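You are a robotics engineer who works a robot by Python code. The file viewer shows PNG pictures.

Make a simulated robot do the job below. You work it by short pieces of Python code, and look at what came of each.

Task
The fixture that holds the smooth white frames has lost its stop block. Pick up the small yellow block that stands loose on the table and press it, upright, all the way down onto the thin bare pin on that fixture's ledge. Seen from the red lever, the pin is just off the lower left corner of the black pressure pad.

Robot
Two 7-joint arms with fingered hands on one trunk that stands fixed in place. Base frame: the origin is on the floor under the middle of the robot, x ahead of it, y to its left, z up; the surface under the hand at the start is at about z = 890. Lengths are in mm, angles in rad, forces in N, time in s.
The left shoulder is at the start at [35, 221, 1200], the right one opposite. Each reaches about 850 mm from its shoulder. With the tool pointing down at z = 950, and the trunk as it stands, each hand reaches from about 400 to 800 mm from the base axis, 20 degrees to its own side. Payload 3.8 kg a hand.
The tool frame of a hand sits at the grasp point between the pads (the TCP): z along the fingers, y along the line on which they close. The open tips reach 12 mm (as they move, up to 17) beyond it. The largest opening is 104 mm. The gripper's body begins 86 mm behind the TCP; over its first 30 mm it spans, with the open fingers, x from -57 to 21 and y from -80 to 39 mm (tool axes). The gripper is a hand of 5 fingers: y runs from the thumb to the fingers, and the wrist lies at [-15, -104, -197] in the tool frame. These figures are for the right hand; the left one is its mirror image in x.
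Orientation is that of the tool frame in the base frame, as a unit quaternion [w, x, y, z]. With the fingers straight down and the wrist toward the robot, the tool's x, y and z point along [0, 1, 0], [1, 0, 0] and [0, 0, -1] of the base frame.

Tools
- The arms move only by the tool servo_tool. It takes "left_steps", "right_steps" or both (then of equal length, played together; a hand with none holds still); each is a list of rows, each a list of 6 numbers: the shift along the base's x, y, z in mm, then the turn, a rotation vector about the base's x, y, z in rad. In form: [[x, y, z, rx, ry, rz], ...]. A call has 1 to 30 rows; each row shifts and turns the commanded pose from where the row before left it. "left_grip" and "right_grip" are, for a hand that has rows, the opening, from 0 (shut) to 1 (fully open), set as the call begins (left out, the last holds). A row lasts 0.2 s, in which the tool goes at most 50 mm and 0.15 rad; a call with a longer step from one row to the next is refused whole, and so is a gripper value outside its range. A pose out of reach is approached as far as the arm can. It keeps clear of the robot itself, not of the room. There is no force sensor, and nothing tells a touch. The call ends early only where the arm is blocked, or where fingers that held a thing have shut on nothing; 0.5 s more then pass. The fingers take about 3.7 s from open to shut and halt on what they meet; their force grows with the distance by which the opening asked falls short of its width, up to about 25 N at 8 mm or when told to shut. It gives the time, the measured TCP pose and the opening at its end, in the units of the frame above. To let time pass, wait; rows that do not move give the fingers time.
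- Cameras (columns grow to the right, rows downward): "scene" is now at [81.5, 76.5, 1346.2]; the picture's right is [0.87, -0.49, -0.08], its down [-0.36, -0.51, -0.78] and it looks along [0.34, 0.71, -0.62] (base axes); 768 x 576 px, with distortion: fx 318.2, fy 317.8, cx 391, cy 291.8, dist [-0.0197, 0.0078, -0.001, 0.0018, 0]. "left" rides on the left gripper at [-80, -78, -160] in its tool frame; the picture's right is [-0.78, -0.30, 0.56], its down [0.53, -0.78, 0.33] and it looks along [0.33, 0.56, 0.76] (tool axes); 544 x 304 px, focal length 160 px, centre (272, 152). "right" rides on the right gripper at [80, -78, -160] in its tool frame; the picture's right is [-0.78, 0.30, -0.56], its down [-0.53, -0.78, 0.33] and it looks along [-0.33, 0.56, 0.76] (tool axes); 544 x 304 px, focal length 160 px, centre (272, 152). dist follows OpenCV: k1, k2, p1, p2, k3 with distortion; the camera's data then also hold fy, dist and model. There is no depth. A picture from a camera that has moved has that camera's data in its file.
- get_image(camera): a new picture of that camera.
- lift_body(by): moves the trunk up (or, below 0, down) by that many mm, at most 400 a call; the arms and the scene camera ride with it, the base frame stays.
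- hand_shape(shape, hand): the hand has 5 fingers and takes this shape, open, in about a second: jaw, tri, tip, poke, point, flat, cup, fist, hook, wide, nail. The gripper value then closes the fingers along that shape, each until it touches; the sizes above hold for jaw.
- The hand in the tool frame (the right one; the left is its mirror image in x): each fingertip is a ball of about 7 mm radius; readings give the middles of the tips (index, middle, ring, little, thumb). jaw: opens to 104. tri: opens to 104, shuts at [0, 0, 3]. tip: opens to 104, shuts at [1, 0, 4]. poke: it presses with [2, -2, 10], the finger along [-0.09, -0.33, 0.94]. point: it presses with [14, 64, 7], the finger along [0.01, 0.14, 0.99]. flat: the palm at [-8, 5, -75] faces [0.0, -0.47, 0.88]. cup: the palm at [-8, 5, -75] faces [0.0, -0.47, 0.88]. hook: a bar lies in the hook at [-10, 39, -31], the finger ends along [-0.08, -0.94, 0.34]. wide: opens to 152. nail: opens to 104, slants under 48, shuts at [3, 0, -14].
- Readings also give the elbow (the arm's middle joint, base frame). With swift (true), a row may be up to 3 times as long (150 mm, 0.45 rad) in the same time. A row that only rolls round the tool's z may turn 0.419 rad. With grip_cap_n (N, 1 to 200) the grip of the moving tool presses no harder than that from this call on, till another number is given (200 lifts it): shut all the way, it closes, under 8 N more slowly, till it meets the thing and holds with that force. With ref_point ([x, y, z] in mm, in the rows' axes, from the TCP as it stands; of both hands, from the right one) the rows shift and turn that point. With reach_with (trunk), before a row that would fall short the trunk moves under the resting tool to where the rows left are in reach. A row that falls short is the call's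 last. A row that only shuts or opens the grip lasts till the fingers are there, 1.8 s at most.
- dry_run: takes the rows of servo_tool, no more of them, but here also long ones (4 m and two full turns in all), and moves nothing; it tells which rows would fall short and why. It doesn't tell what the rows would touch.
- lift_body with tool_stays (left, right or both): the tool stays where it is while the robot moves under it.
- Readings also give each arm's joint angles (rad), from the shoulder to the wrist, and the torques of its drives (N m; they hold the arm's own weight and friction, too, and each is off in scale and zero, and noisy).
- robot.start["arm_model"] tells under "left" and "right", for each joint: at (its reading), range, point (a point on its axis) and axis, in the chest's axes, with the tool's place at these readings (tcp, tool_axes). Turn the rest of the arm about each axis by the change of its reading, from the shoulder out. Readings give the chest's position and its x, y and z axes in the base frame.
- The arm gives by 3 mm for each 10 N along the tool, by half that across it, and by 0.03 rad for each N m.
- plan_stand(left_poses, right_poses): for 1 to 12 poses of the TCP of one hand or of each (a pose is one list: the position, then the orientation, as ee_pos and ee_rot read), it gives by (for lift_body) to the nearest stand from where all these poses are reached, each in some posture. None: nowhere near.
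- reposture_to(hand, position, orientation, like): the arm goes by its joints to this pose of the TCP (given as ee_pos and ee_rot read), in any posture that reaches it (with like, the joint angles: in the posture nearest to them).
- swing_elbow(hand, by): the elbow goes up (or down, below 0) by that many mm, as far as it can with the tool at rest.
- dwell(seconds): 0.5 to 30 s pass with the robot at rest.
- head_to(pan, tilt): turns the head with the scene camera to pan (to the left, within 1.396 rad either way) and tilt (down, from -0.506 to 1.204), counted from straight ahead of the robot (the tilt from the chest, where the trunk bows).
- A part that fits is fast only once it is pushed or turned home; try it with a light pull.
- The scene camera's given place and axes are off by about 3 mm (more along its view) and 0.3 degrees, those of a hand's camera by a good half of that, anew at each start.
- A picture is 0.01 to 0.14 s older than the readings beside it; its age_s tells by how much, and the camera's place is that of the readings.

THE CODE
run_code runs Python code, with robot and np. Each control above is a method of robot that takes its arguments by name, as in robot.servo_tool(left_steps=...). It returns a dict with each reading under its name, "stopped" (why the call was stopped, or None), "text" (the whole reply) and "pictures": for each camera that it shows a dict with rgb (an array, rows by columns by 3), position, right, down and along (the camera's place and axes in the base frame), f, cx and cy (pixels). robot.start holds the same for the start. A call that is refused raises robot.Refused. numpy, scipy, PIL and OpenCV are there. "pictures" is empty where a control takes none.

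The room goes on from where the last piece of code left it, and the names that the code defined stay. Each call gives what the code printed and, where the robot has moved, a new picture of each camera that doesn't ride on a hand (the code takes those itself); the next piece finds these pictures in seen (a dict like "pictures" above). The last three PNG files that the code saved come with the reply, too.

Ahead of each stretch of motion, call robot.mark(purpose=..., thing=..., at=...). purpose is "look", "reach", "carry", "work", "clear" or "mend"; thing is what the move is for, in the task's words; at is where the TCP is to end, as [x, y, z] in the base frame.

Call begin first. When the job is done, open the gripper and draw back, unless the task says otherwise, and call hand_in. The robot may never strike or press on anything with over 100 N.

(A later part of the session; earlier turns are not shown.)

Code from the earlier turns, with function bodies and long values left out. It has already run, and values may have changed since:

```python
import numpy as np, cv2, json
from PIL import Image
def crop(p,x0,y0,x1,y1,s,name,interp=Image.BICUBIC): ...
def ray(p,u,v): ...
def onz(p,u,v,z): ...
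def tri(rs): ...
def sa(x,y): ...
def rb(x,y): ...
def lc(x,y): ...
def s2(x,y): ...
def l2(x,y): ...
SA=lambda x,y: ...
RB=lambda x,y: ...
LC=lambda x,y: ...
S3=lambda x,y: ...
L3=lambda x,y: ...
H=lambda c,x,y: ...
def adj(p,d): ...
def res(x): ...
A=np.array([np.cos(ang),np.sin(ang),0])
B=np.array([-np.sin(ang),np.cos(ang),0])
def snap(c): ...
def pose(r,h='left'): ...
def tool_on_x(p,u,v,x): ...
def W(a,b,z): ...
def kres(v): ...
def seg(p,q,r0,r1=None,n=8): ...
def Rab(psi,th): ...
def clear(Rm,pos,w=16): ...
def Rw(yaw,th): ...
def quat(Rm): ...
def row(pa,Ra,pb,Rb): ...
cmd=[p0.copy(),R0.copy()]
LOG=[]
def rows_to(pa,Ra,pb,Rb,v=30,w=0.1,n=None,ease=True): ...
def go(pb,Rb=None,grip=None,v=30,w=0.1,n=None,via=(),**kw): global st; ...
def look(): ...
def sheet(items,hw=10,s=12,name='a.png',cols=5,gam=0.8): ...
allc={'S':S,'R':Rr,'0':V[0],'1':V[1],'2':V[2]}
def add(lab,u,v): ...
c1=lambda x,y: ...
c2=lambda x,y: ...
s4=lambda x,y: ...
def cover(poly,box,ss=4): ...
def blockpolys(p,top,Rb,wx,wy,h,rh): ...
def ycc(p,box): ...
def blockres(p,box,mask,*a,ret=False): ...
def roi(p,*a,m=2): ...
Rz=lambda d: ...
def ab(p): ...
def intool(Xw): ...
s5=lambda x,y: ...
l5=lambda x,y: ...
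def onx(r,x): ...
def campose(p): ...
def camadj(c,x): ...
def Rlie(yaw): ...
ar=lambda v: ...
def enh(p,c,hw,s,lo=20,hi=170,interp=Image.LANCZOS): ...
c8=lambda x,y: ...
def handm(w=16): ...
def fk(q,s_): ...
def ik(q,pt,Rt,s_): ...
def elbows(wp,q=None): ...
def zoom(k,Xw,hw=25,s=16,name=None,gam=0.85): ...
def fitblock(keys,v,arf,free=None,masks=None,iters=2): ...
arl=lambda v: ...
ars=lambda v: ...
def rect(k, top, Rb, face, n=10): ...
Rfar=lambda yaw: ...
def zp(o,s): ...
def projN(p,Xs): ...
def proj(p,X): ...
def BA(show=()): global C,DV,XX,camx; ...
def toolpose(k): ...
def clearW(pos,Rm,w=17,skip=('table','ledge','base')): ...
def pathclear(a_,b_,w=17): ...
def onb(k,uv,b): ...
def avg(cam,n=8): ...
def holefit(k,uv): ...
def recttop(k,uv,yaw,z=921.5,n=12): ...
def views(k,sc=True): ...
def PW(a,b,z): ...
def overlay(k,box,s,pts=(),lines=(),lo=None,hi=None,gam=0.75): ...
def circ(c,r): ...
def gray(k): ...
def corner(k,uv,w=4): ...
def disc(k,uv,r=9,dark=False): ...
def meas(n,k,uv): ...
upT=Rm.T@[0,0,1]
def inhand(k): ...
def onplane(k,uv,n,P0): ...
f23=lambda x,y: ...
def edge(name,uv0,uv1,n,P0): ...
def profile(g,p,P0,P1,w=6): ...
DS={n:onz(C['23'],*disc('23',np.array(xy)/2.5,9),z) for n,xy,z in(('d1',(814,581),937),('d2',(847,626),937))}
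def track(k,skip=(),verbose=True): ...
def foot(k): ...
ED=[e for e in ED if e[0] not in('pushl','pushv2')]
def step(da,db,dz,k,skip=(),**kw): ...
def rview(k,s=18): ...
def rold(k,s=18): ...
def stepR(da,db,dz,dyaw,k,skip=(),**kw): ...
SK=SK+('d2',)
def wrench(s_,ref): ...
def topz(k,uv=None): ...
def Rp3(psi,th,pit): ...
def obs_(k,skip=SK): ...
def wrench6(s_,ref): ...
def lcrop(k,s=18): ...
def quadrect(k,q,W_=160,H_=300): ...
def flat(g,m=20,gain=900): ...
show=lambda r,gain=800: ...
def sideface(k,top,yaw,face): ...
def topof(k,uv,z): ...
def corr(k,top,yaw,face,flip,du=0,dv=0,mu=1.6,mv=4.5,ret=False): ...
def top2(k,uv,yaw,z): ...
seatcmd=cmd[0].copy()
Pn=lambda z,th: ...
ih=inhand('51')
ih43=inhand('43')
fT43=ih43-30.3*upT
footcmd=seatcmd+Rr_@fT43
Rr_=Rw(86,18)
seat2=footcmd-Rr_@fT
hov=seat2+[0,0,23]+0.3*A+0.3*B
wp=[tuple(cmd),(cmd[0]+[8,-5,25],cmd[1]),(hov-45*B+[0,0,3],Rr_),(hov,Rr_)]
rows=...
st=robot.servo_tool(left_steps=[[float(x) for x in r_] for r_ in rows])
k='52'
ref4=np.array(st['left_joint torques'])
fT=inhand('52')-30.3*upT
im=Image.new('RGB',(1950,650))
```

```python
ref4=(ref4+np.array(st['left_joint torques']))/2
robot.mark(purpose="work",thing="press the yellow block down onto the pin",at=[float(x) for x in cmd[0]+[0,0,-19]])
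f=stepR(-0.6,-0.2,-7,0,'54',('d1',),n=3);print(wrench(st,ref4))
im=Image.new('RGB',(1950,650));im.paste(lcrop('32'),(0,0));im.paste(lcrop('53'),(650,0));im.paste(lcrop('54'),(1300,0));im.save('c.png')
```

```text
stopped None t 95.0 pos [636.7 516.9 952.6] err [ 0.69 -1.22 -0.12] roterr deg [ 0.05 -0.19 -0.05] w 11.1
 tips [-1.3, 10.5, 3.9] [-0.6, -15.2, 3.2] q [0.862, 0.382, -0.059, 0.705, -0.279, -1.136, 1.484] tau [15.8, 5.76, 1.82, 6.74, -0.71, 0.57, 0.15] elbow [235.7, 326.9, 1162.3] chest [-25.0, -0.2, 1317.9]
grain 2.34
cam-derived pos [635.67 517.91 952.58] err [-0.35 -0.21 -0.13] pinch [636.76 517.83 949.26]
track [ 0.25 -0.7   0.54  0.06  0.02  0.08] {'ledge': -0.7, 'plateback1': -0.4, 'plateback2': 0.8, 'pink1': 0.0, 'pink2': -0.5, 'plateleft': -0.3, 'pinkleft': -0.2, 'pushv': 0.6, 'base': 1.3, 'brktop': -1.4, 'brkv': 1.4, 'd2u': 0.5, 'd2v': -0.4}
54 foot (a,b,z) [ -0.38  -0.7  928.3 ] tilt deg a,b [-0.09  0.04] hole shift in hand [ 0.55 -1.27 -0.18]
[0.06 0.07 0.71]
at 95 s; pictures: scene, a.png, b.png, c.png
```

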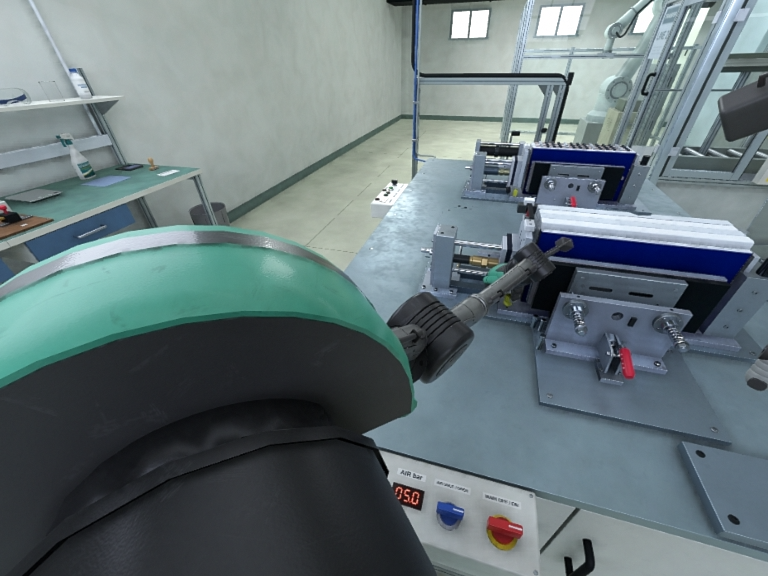

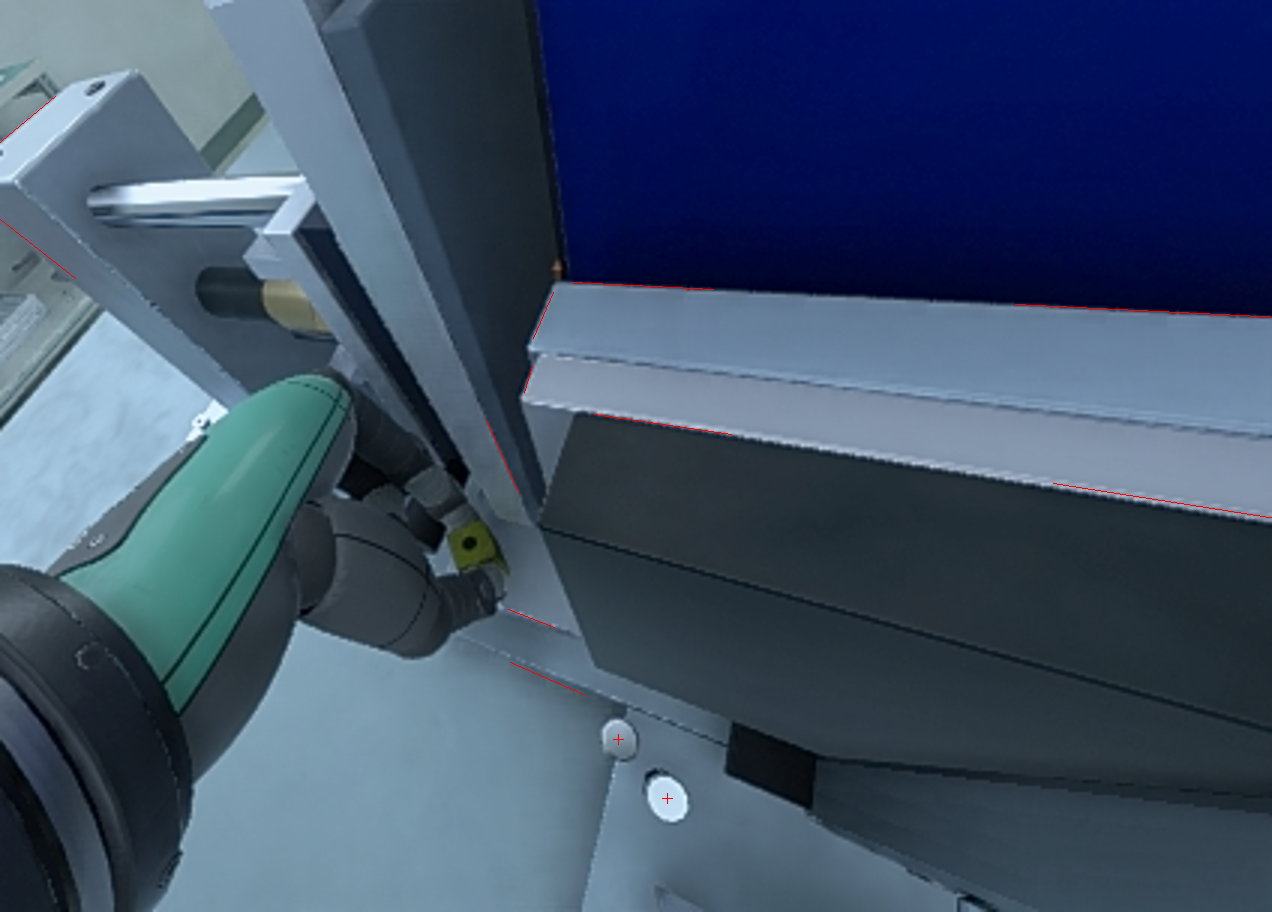

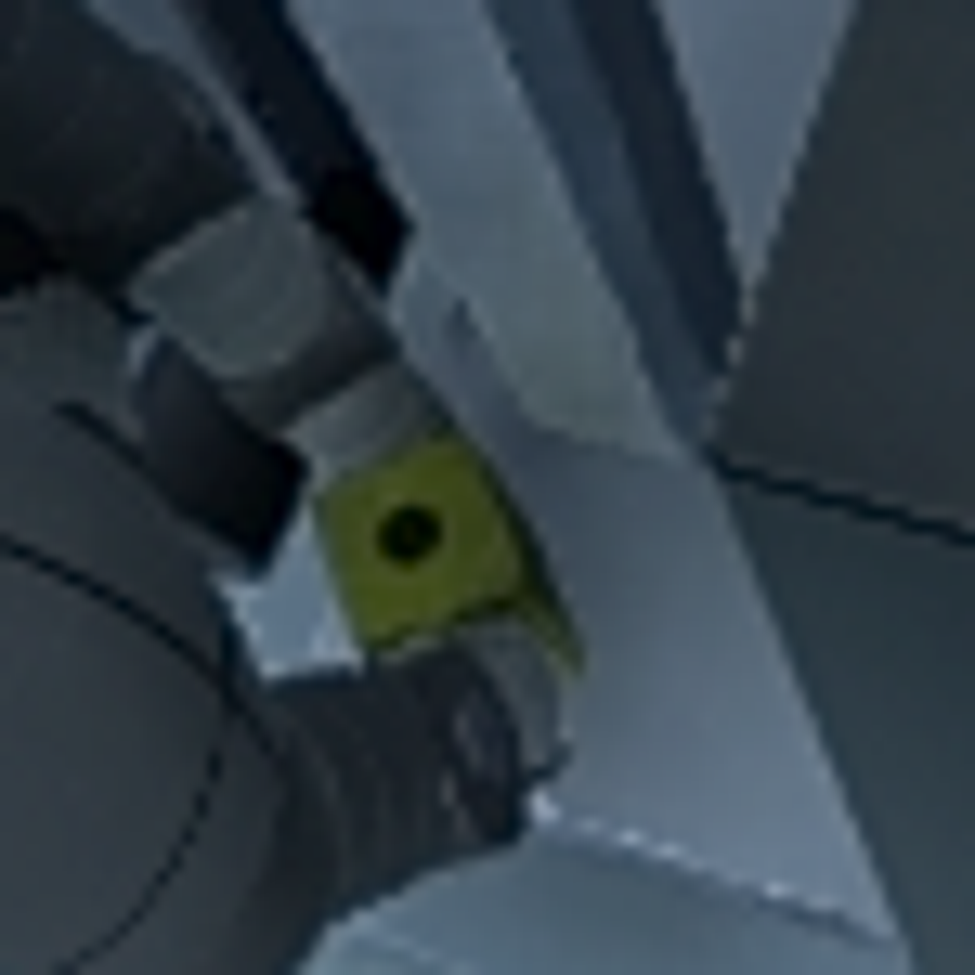

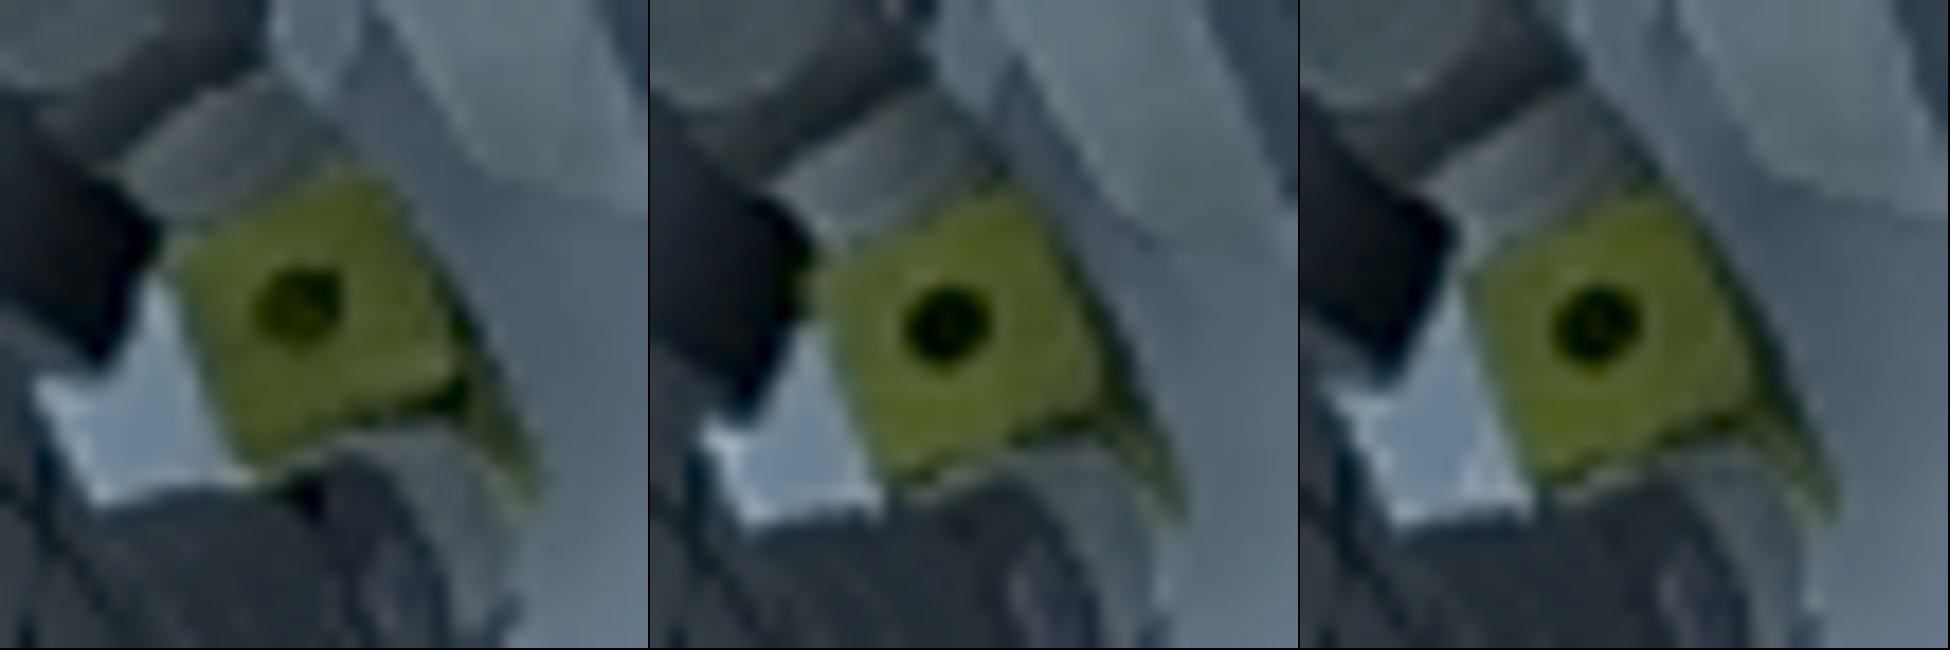

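```python
ref4=(2*ref4+np.array(st['left_joint torques']))/3
f=stepR(0.4,0.7,-15.5,0,'55',SK,n=6,grip=0.0,grip_cap_n=11);print(wrench(st,ref4))
im=Image.new('RGB',(1950,650));im.paste(lcrop('29'),(0,0));im.paste(lcrop('54'),(650,0));im.paste(lcrop('55'),(1300,0));im.save('c.png');topz('55')
for i in (27,28,32): print(i,wrench(LOG[i],ref4))
```

```text
stopped None t 96.7 pos [637.8 516.6 940.2] err [ 1.01 -1.74  2.98] roterr deg [ 0.17 -0.55 -0.15] w 10.4
 tips [-0.7, 9.8, 3.4] [-0.6, -15.2, 3.2] q [0.876, 0.375, -0.066, 0.644, -0.291, -1.089, 1.504] tau [12.04, 4.62, 1.63, 5.04, -0.22, 0.01, 0.03] elbow [240.9, 326.2, 1163.1] chest [-26.7, -0.5, 1319.4]
grain 2.32
cam-derived pos [636.15 516.58 941.83] err [-0.64 -1.76  4.61] pinch [637.25 516.5  938.51]
track [-0.1  -0.79  0.39 -0.01 -0.17  0.01] {'ledge': -3.1, 'plateback1': 0.1, 'pink1': 0.1, 'plateleft': -0.2, 'pinkleft': 0.6, 'pushv': 0.5, 'base': -1.1, 'brkv': 0.0, 'd1u': 0.6, 'd1v': 1.4}
55 foot (a,b,z) [  1.27  -0.67 917.24] tilt deg a,b [-0.33 -0.19] hole shift in hand [ 0.36 -0.74 -0.12]
[-0.89 -0.99 -3.85]
55 hole on pin axis [ -0.02  -0.03 944.63] at z 947.2 [  0.97  -0.69 947.2 ]
27 [ 1.23 -0.7  -5.89]
28 [  3.41  -0.   -12.11]
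32 [-0.86  0.14 -1.91]
at 97 s; pictures: scene, a.png, b.png, c.png
```

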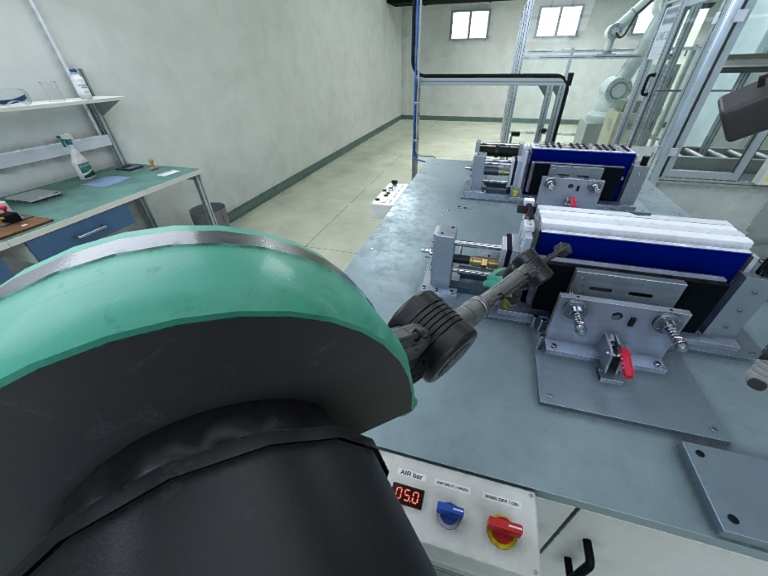

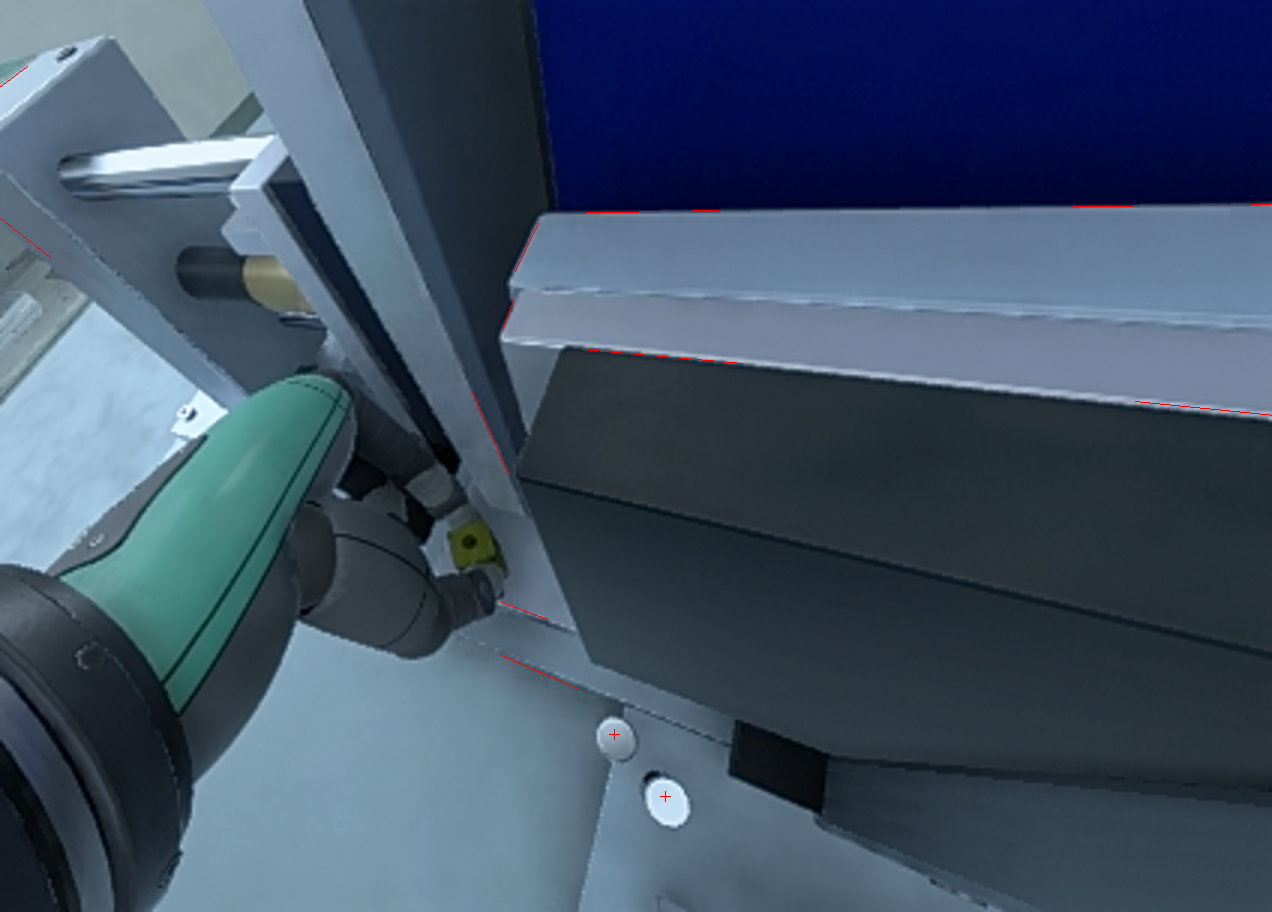

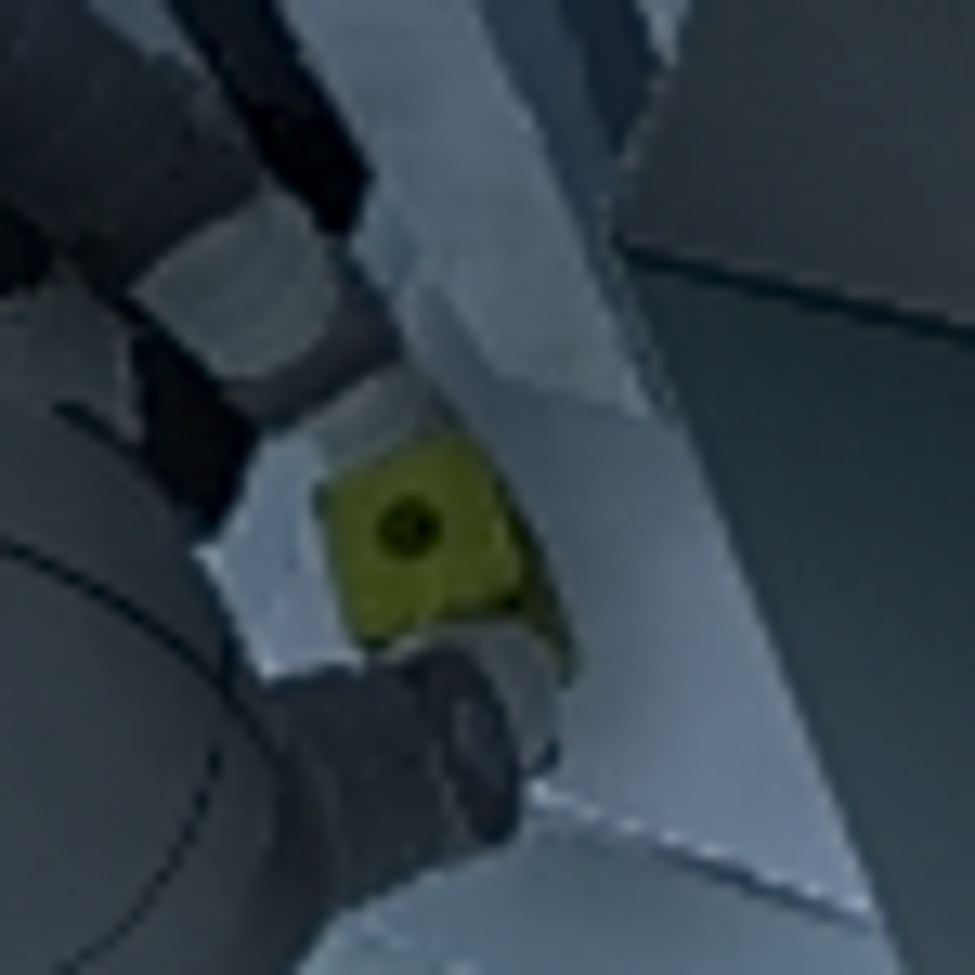

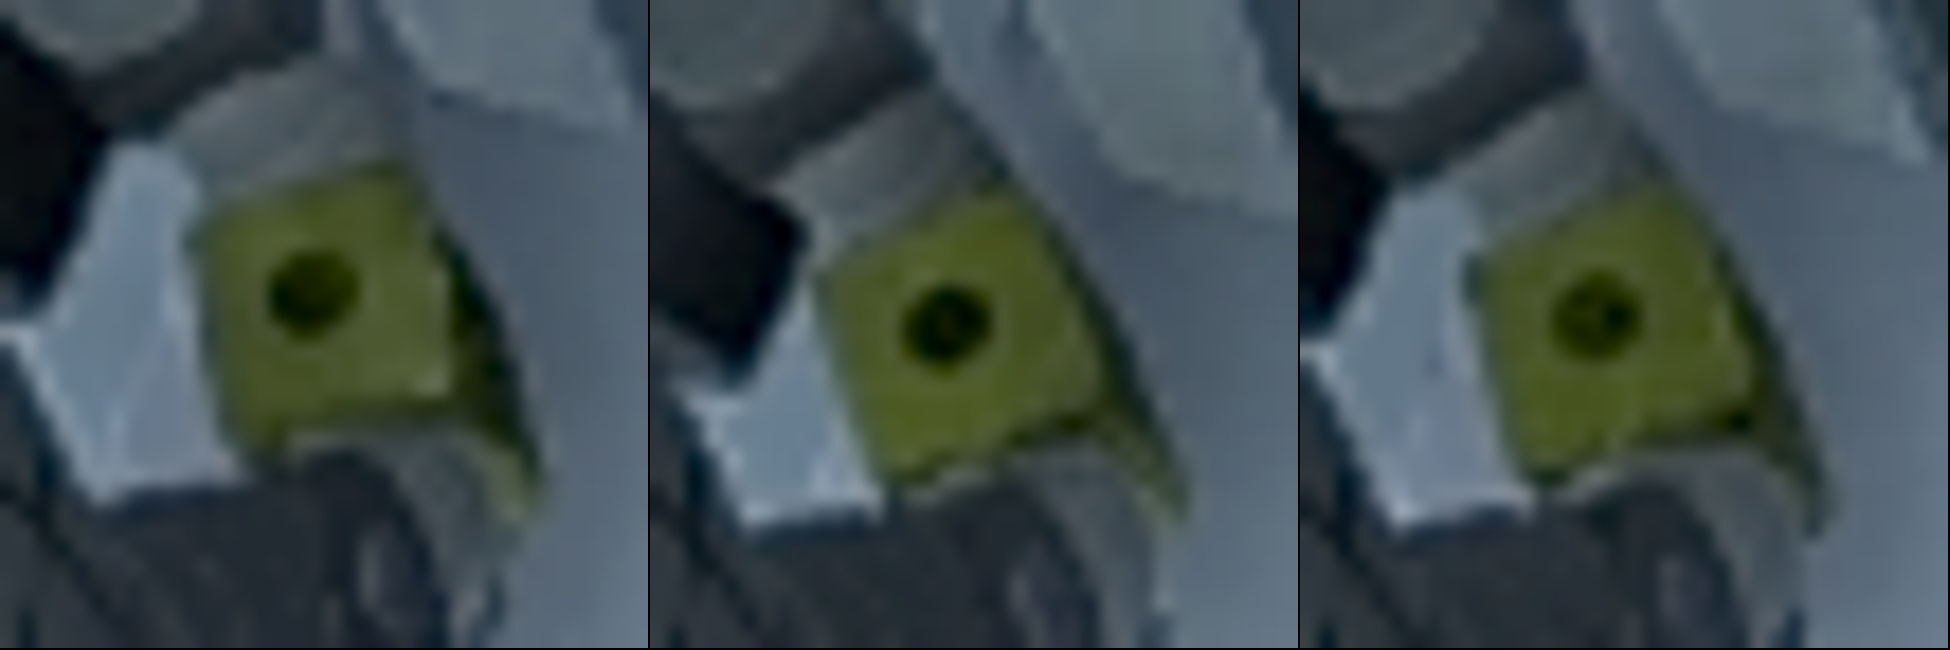

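```python
f=stepR(0,0,-6,0,'56',SK,n=3);print(wrench(st,ref4),cmd[0])
im=Image.new('RGB',(1950,650));im.paste(lcrop('54'),(0,0));im.paste(lcrop('55'),(650,0));im.paste(lcrop('56'),(1300,0));im.save('c.png');topz('56')
```

```text
stopped None t 97.7 pos [637.1 517.4 940.3] err [ 0.31 -0.94  9.08] roterr deg [ 0.29 -0.9  -0.24] w 11.0
 tips [-0.7, 9.7, 3.9] [-1.5, -16.1, 3.4] q [0.885, 0.372, -0.068, 0.621, -0.298, -1.072, 1.515] tau [8.87, 2.27, 1.41, 1.98, 0.35, -0.12, -0.05] elbow [241.7, 325.1, 1165.0] chest [-28.7, -2.4, 1318.3]
grain 2.43
cam-derived pos [635.79 517.19 939.9 ] err [-1.   -1.15  8.68] pinch [636.91 517.13 936.58]
track [ 0.46 -1.17  1.19 -0.01 -0.08 -0.01] {'ledge': -3.1, 'plateback1': -0.1, 'pink1': 0.3, 'plateleft': -0.0, 'pinkleft': 0.5, 'pushv': -0.0, 'base': -0.6, 'brkv': -0.1, 'd1u': 0.4, 'd1v': 2.1}
56 foot (a,b,z) [  0.78  -0.05 916.14] tilt deg a,b [-0.4  -0.55] hole shift in hand [ 0.36 -0.29 -0.12]
[  2.03  -0.49 -12.11] [636.79 518.34 931.22]
56 hole on pin axis [  0.02   0.04 945.03] at z 947.2 [  0.86  -0.54 947.2 ]
at 98 s; pictures: scene, a.png, b.png, c.png
```

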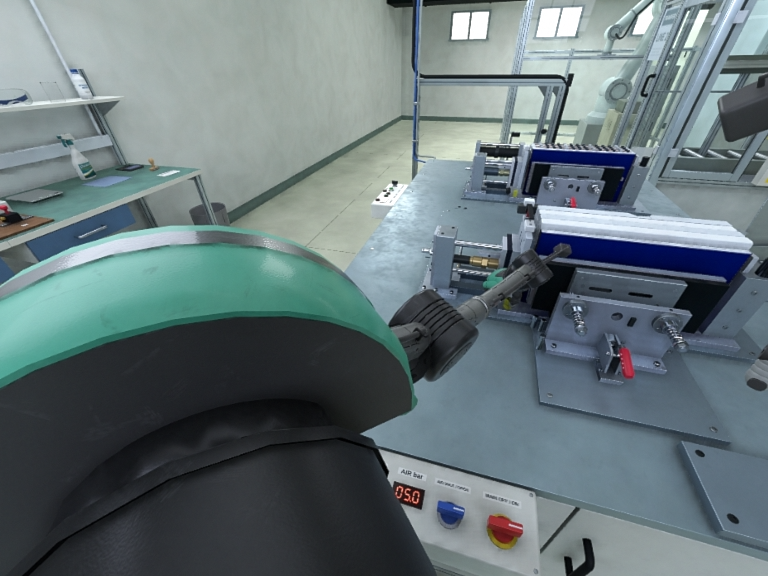

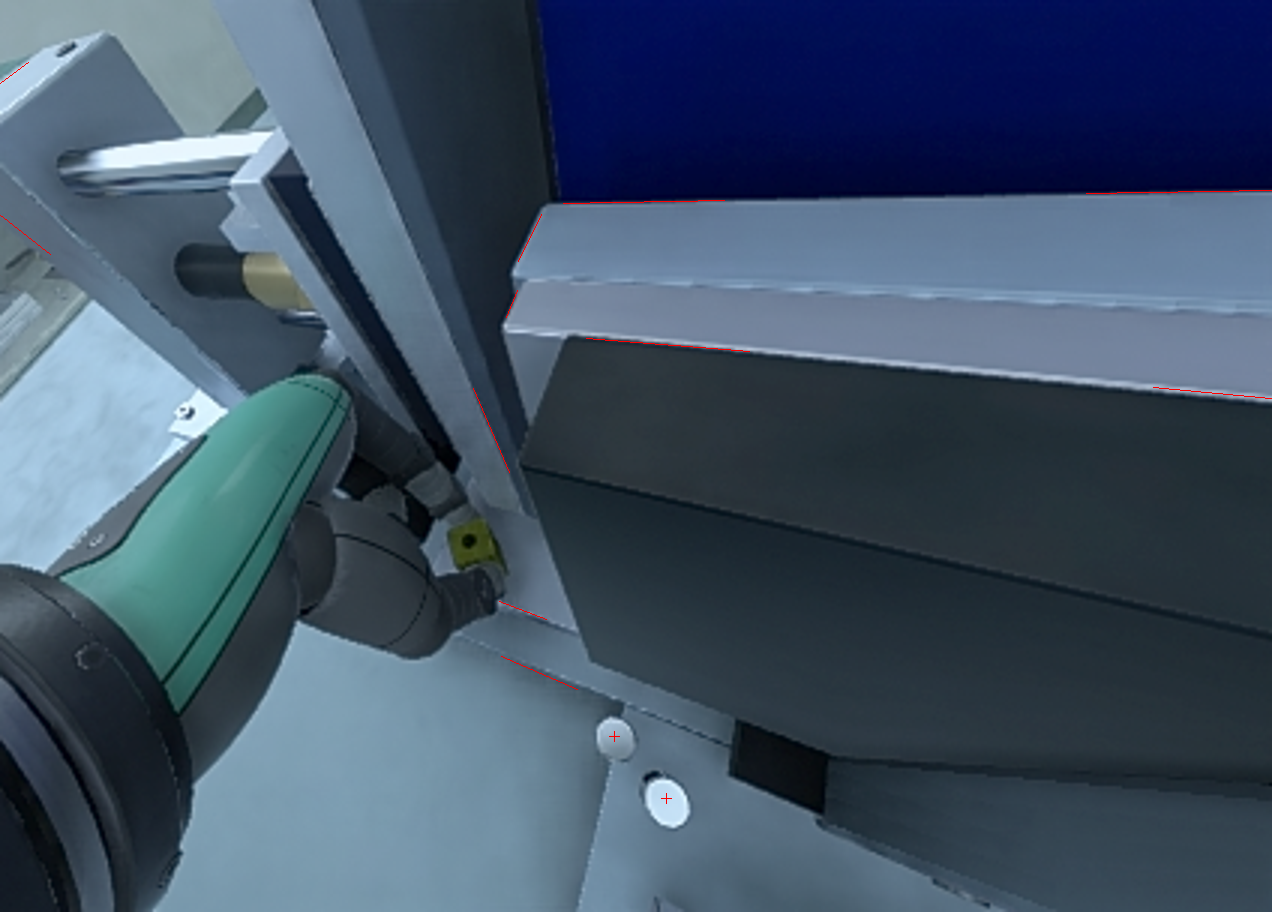

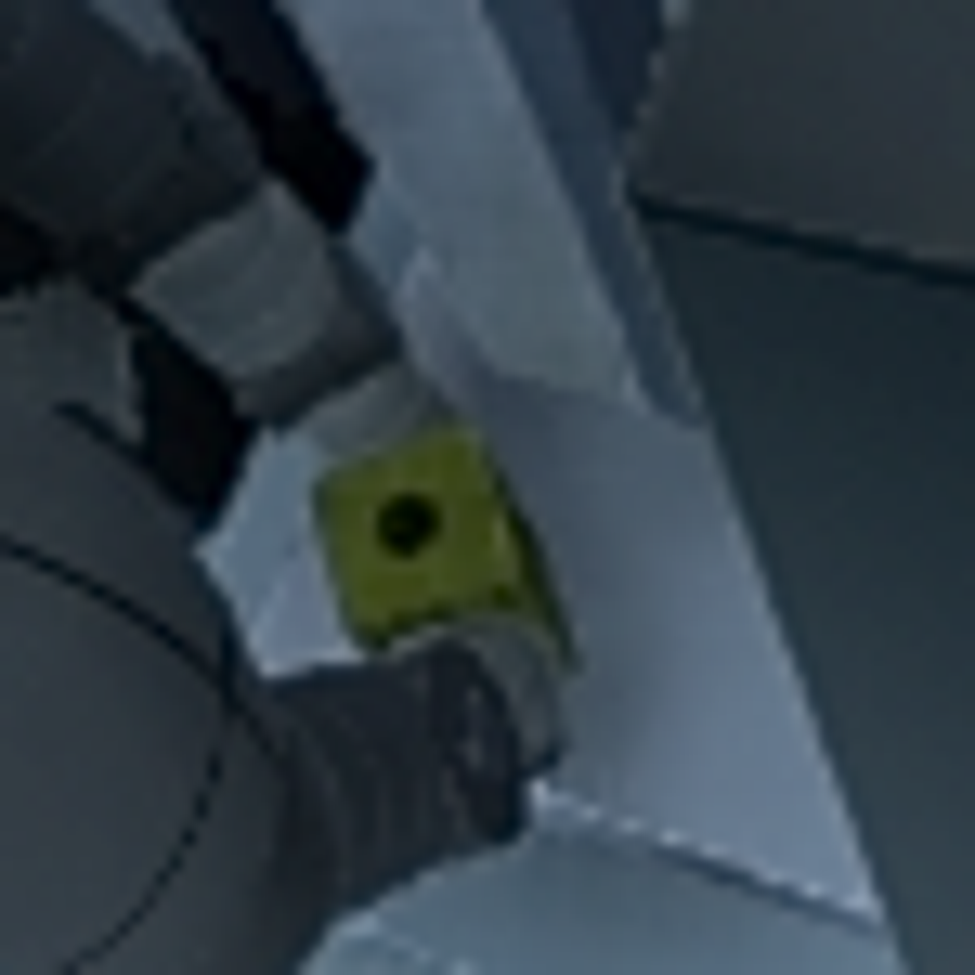

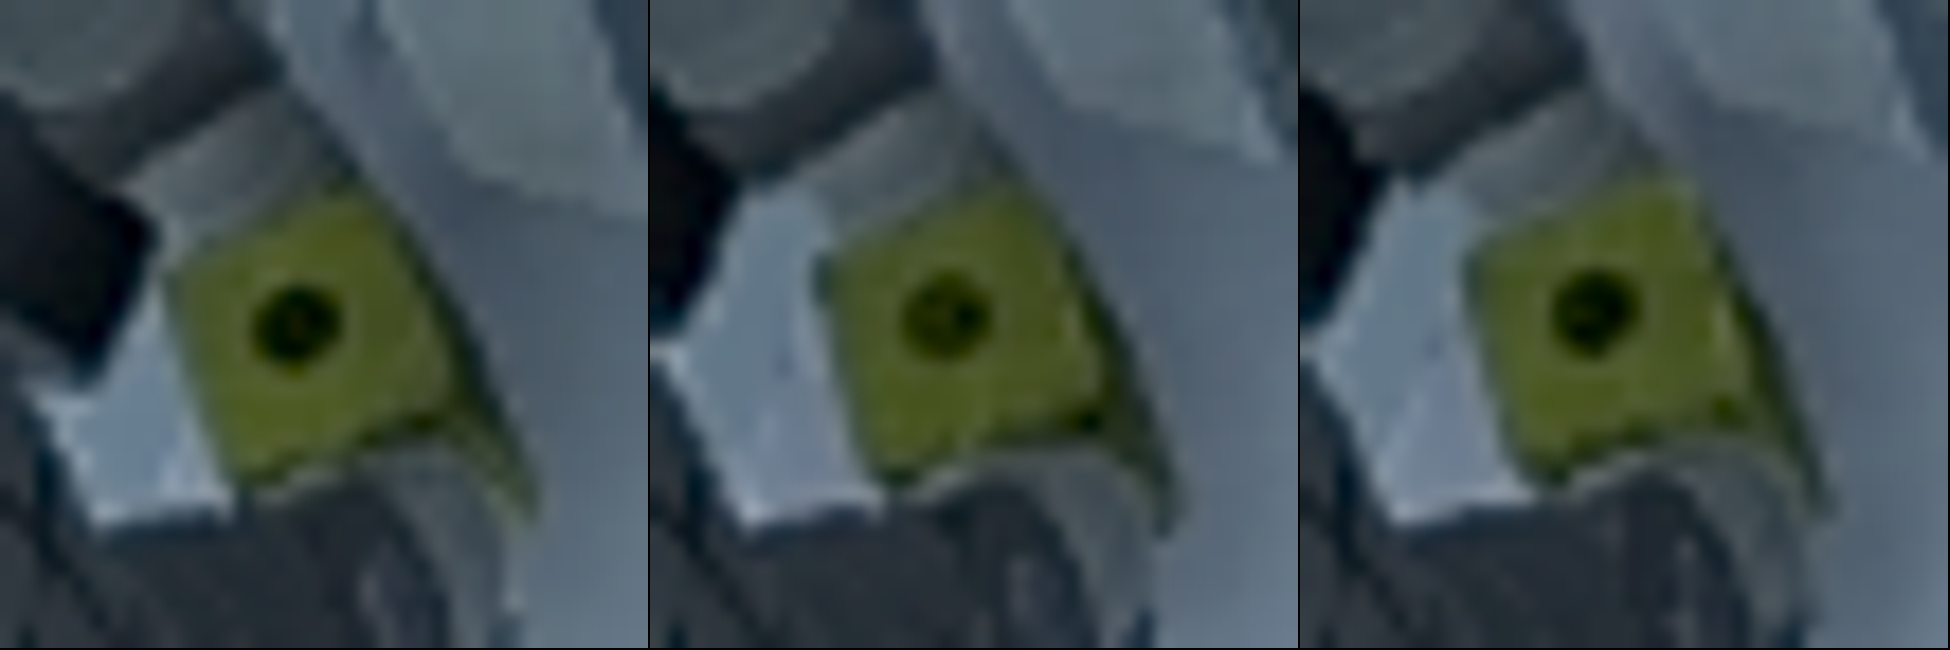

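```python
robot.mark(purpose="work",thing="light pull on the yellow block to check the fit",at=[float(x) for x in cmd[0]+[0,0,13]])
f=stepR(0,0,13,0,'57',SK,n=4);print(wrench(st,ref4),cmd[0])
im=Image.new('RGB',(1950,650));im.paste(lcrop('55'),(0,0));im.paste(lcrop('56'),(650,0));im.paste(lcrop('57'),(1300,0));im.save('c.png');topz('57')
for i in (29,30,40): print(i,wrench(LOG[i],ref4))
```

```text
stopped None t 98.9 pos [636.4 516.2 942.7] err [-0.39 -2.14 -1.52] roterr deg [ 0.17 -0.2  -0.03] w 10.8
 tips [-2.7, 10.9, 4.0] [-1.5, -16.1, 3.4] q [0.869, 0.375, -0.063, 0.663, -0.29, -1.105, 1.499] tau [15.96, 5.01, 1.65, 6.21, -0.57, 0.45, 0.11] elbow [237.4, 325.3, 1165.6] chest [-24.9, 0.0, 1318.8]
grain 2.3
cam-derived pos [636.25 517.17 942.47] err [-0.53 -1.17 -1.75] pinch [637.34 517.1  939.14]
track [-0.61 -0.89  0.95 -0.02 -0.07  0.01] {'ledge': -2.9, 'plateback1': -0.1, 'pink1': 0.3, 'plateleft': -0.0, 'pinkleft': 0.7, 'pushv': 0.5, 'base': -0.4, 'brkv': -0.2, 'd1u': 1.5, 'd1v': 3.4}
57 foot (a,b,z) [  0.37  -0.99 918.45] tilt deg a,b [-0.14  0.03] hole shift in hand [ 0.39 -0.81 -0.13]
[-0.39 -0.78 -0.07] [636.79 518.34 944.22]
57 hole on pin axis [ -0.36  -0.55 947.08] at z 947.2 [ -0.31  -0.58 947.2 ]
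29 [-1.03 -1.45  1.59]
30 [-1.44 -1.34  1.31]
40 [-0.74 -0.49  0.07]
at 99 s; pictures: scene, a.png, b.png, c.png
```

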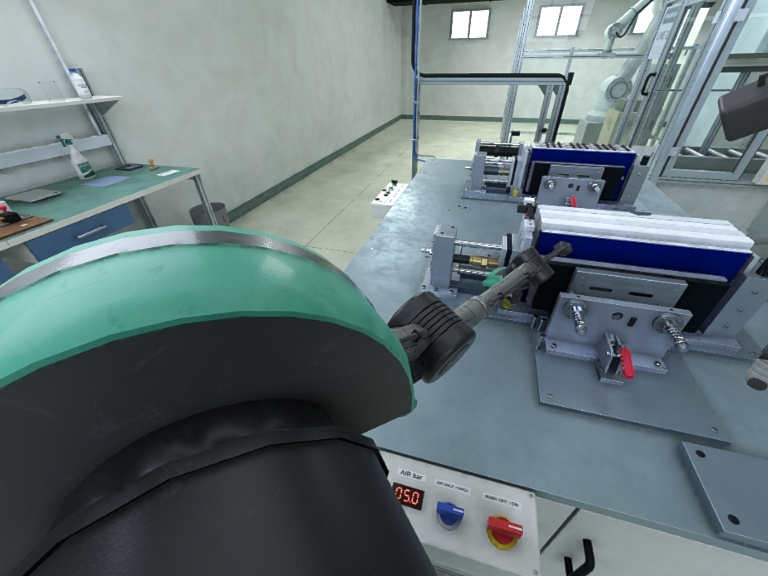

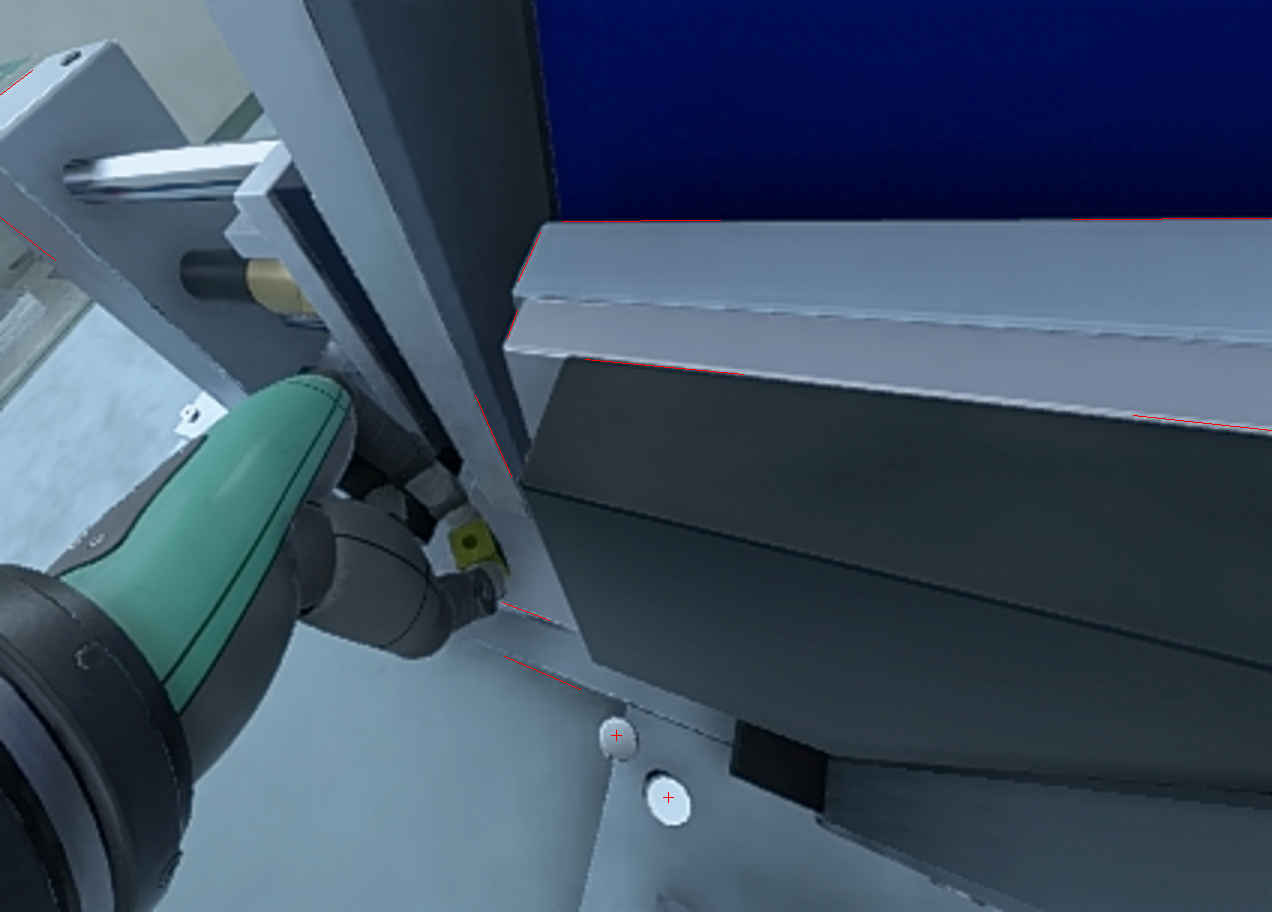

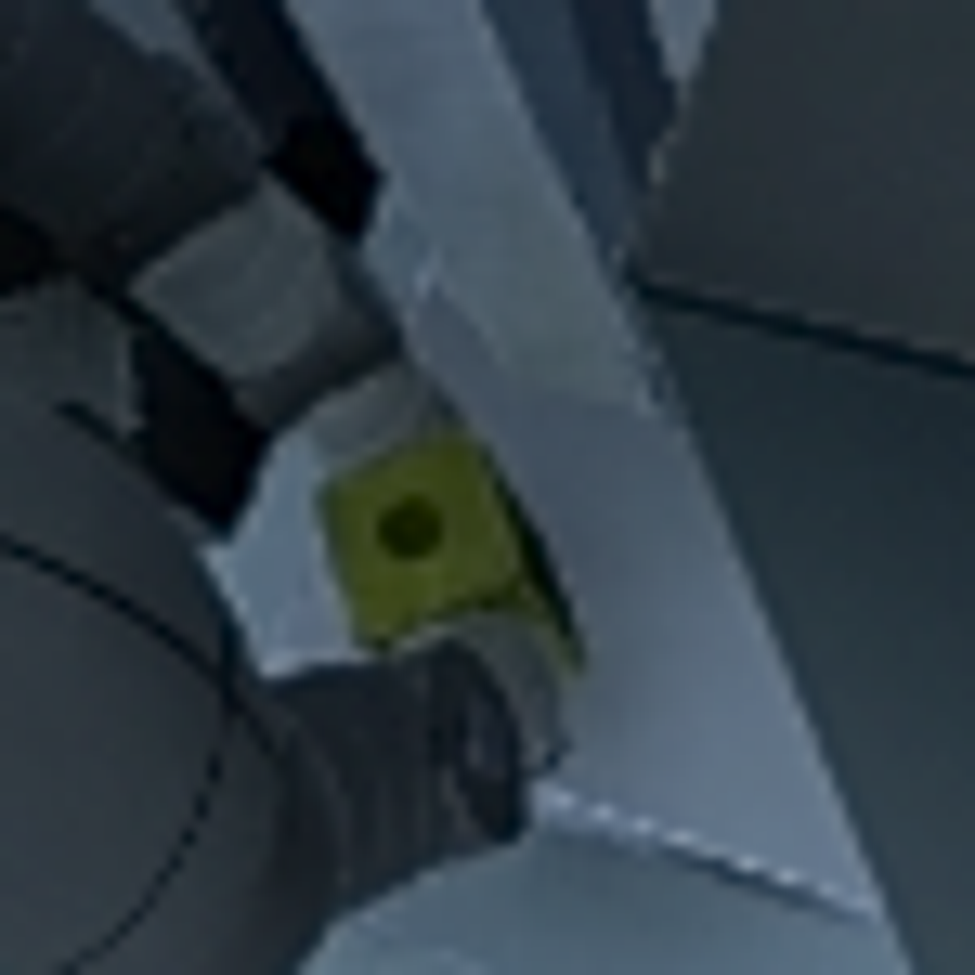

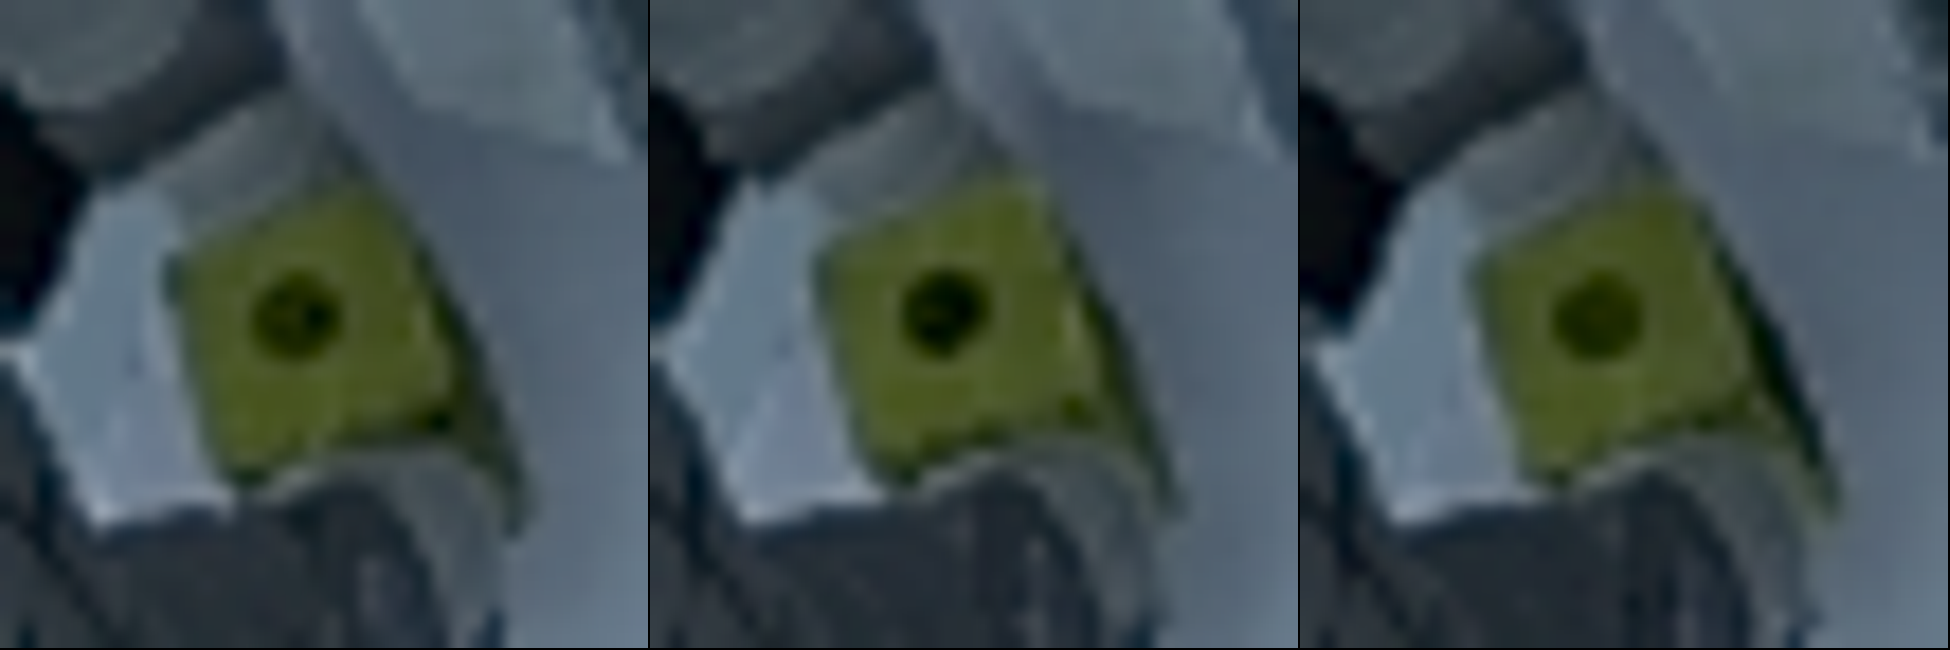

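```python
f=stepR(0,0.4,3,0,'58',SK,n=2);print(wrench(st,ref4),cmd[0])
im=Image.new('RGB',(1950,650));im.paste(lcrop('56'),(0,0));im.paste(lcrop('57'),(650,0));im.paste(lcrop('58'),(1300,0));im.save('c.png');topz('58')
im=Image.new('RGB',(1920,480))
for i,k in enumerate(('S55','S56','S57','S58')): im.paste(crop((255*(allc[k]['rgb']/255.)**0.7).astype(np.uint8),493,289,523,319,16,None),(480*i,0))
im.save('a.png')
```

```text
stopped None t 99.6 pos [636.8 515.9 947.3] err [-0.26 -2.73  0.08] roterr deg [ 0.17 -0.2  -0.03] w 10.8
 tips [-2.7, 10.9, 4.0] [-1.5, -16.1, 3.4] q [0.871, 0.377, -0.061, 0.672, -0.288, -1.112, 1.494] tau [15.96, 5.92, 1.59, 6.49, -0.59, 0.41, 0.08] elbow [239.3, 325.8, 1161.9] chest [-24.9, 0.1, 1318.8]
grain 0.85
cam-derived pos [637.57 517.11 946.46] err [ 0.51 -1.53 -0.76] pinch [638.66 517.03 943.13]
track [-1.29 -0.44  0.57 -0.01 -0.06  0.06] {'ledge': -2.4, 'plateback1': -0.0, 'pink1': 0.1, 'plateleft': -0.1, 'pinkleft': 0.4, 'pushv': 1.0, 'base': -0.3, 'brkv': 0.7, 'd1u': 1.7, 'd1v': 6.2}
58 foot (a,b,z) [  0.41  -0.34 922.08] tilt deg a,b [-0.15 -0.  ] hole shift in hand [ 0.43 -0.78 -0.14]
[-1.05 -0.77  0.69] [637.06 518.63 947.22]
58 hole on pin axis [ -0.06  -0.09 951.4 ] at z 947.2 [ -1.69   0.98 947.2 ]
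at 100 s; pictures: scene, b.png, c.png, a.png
```

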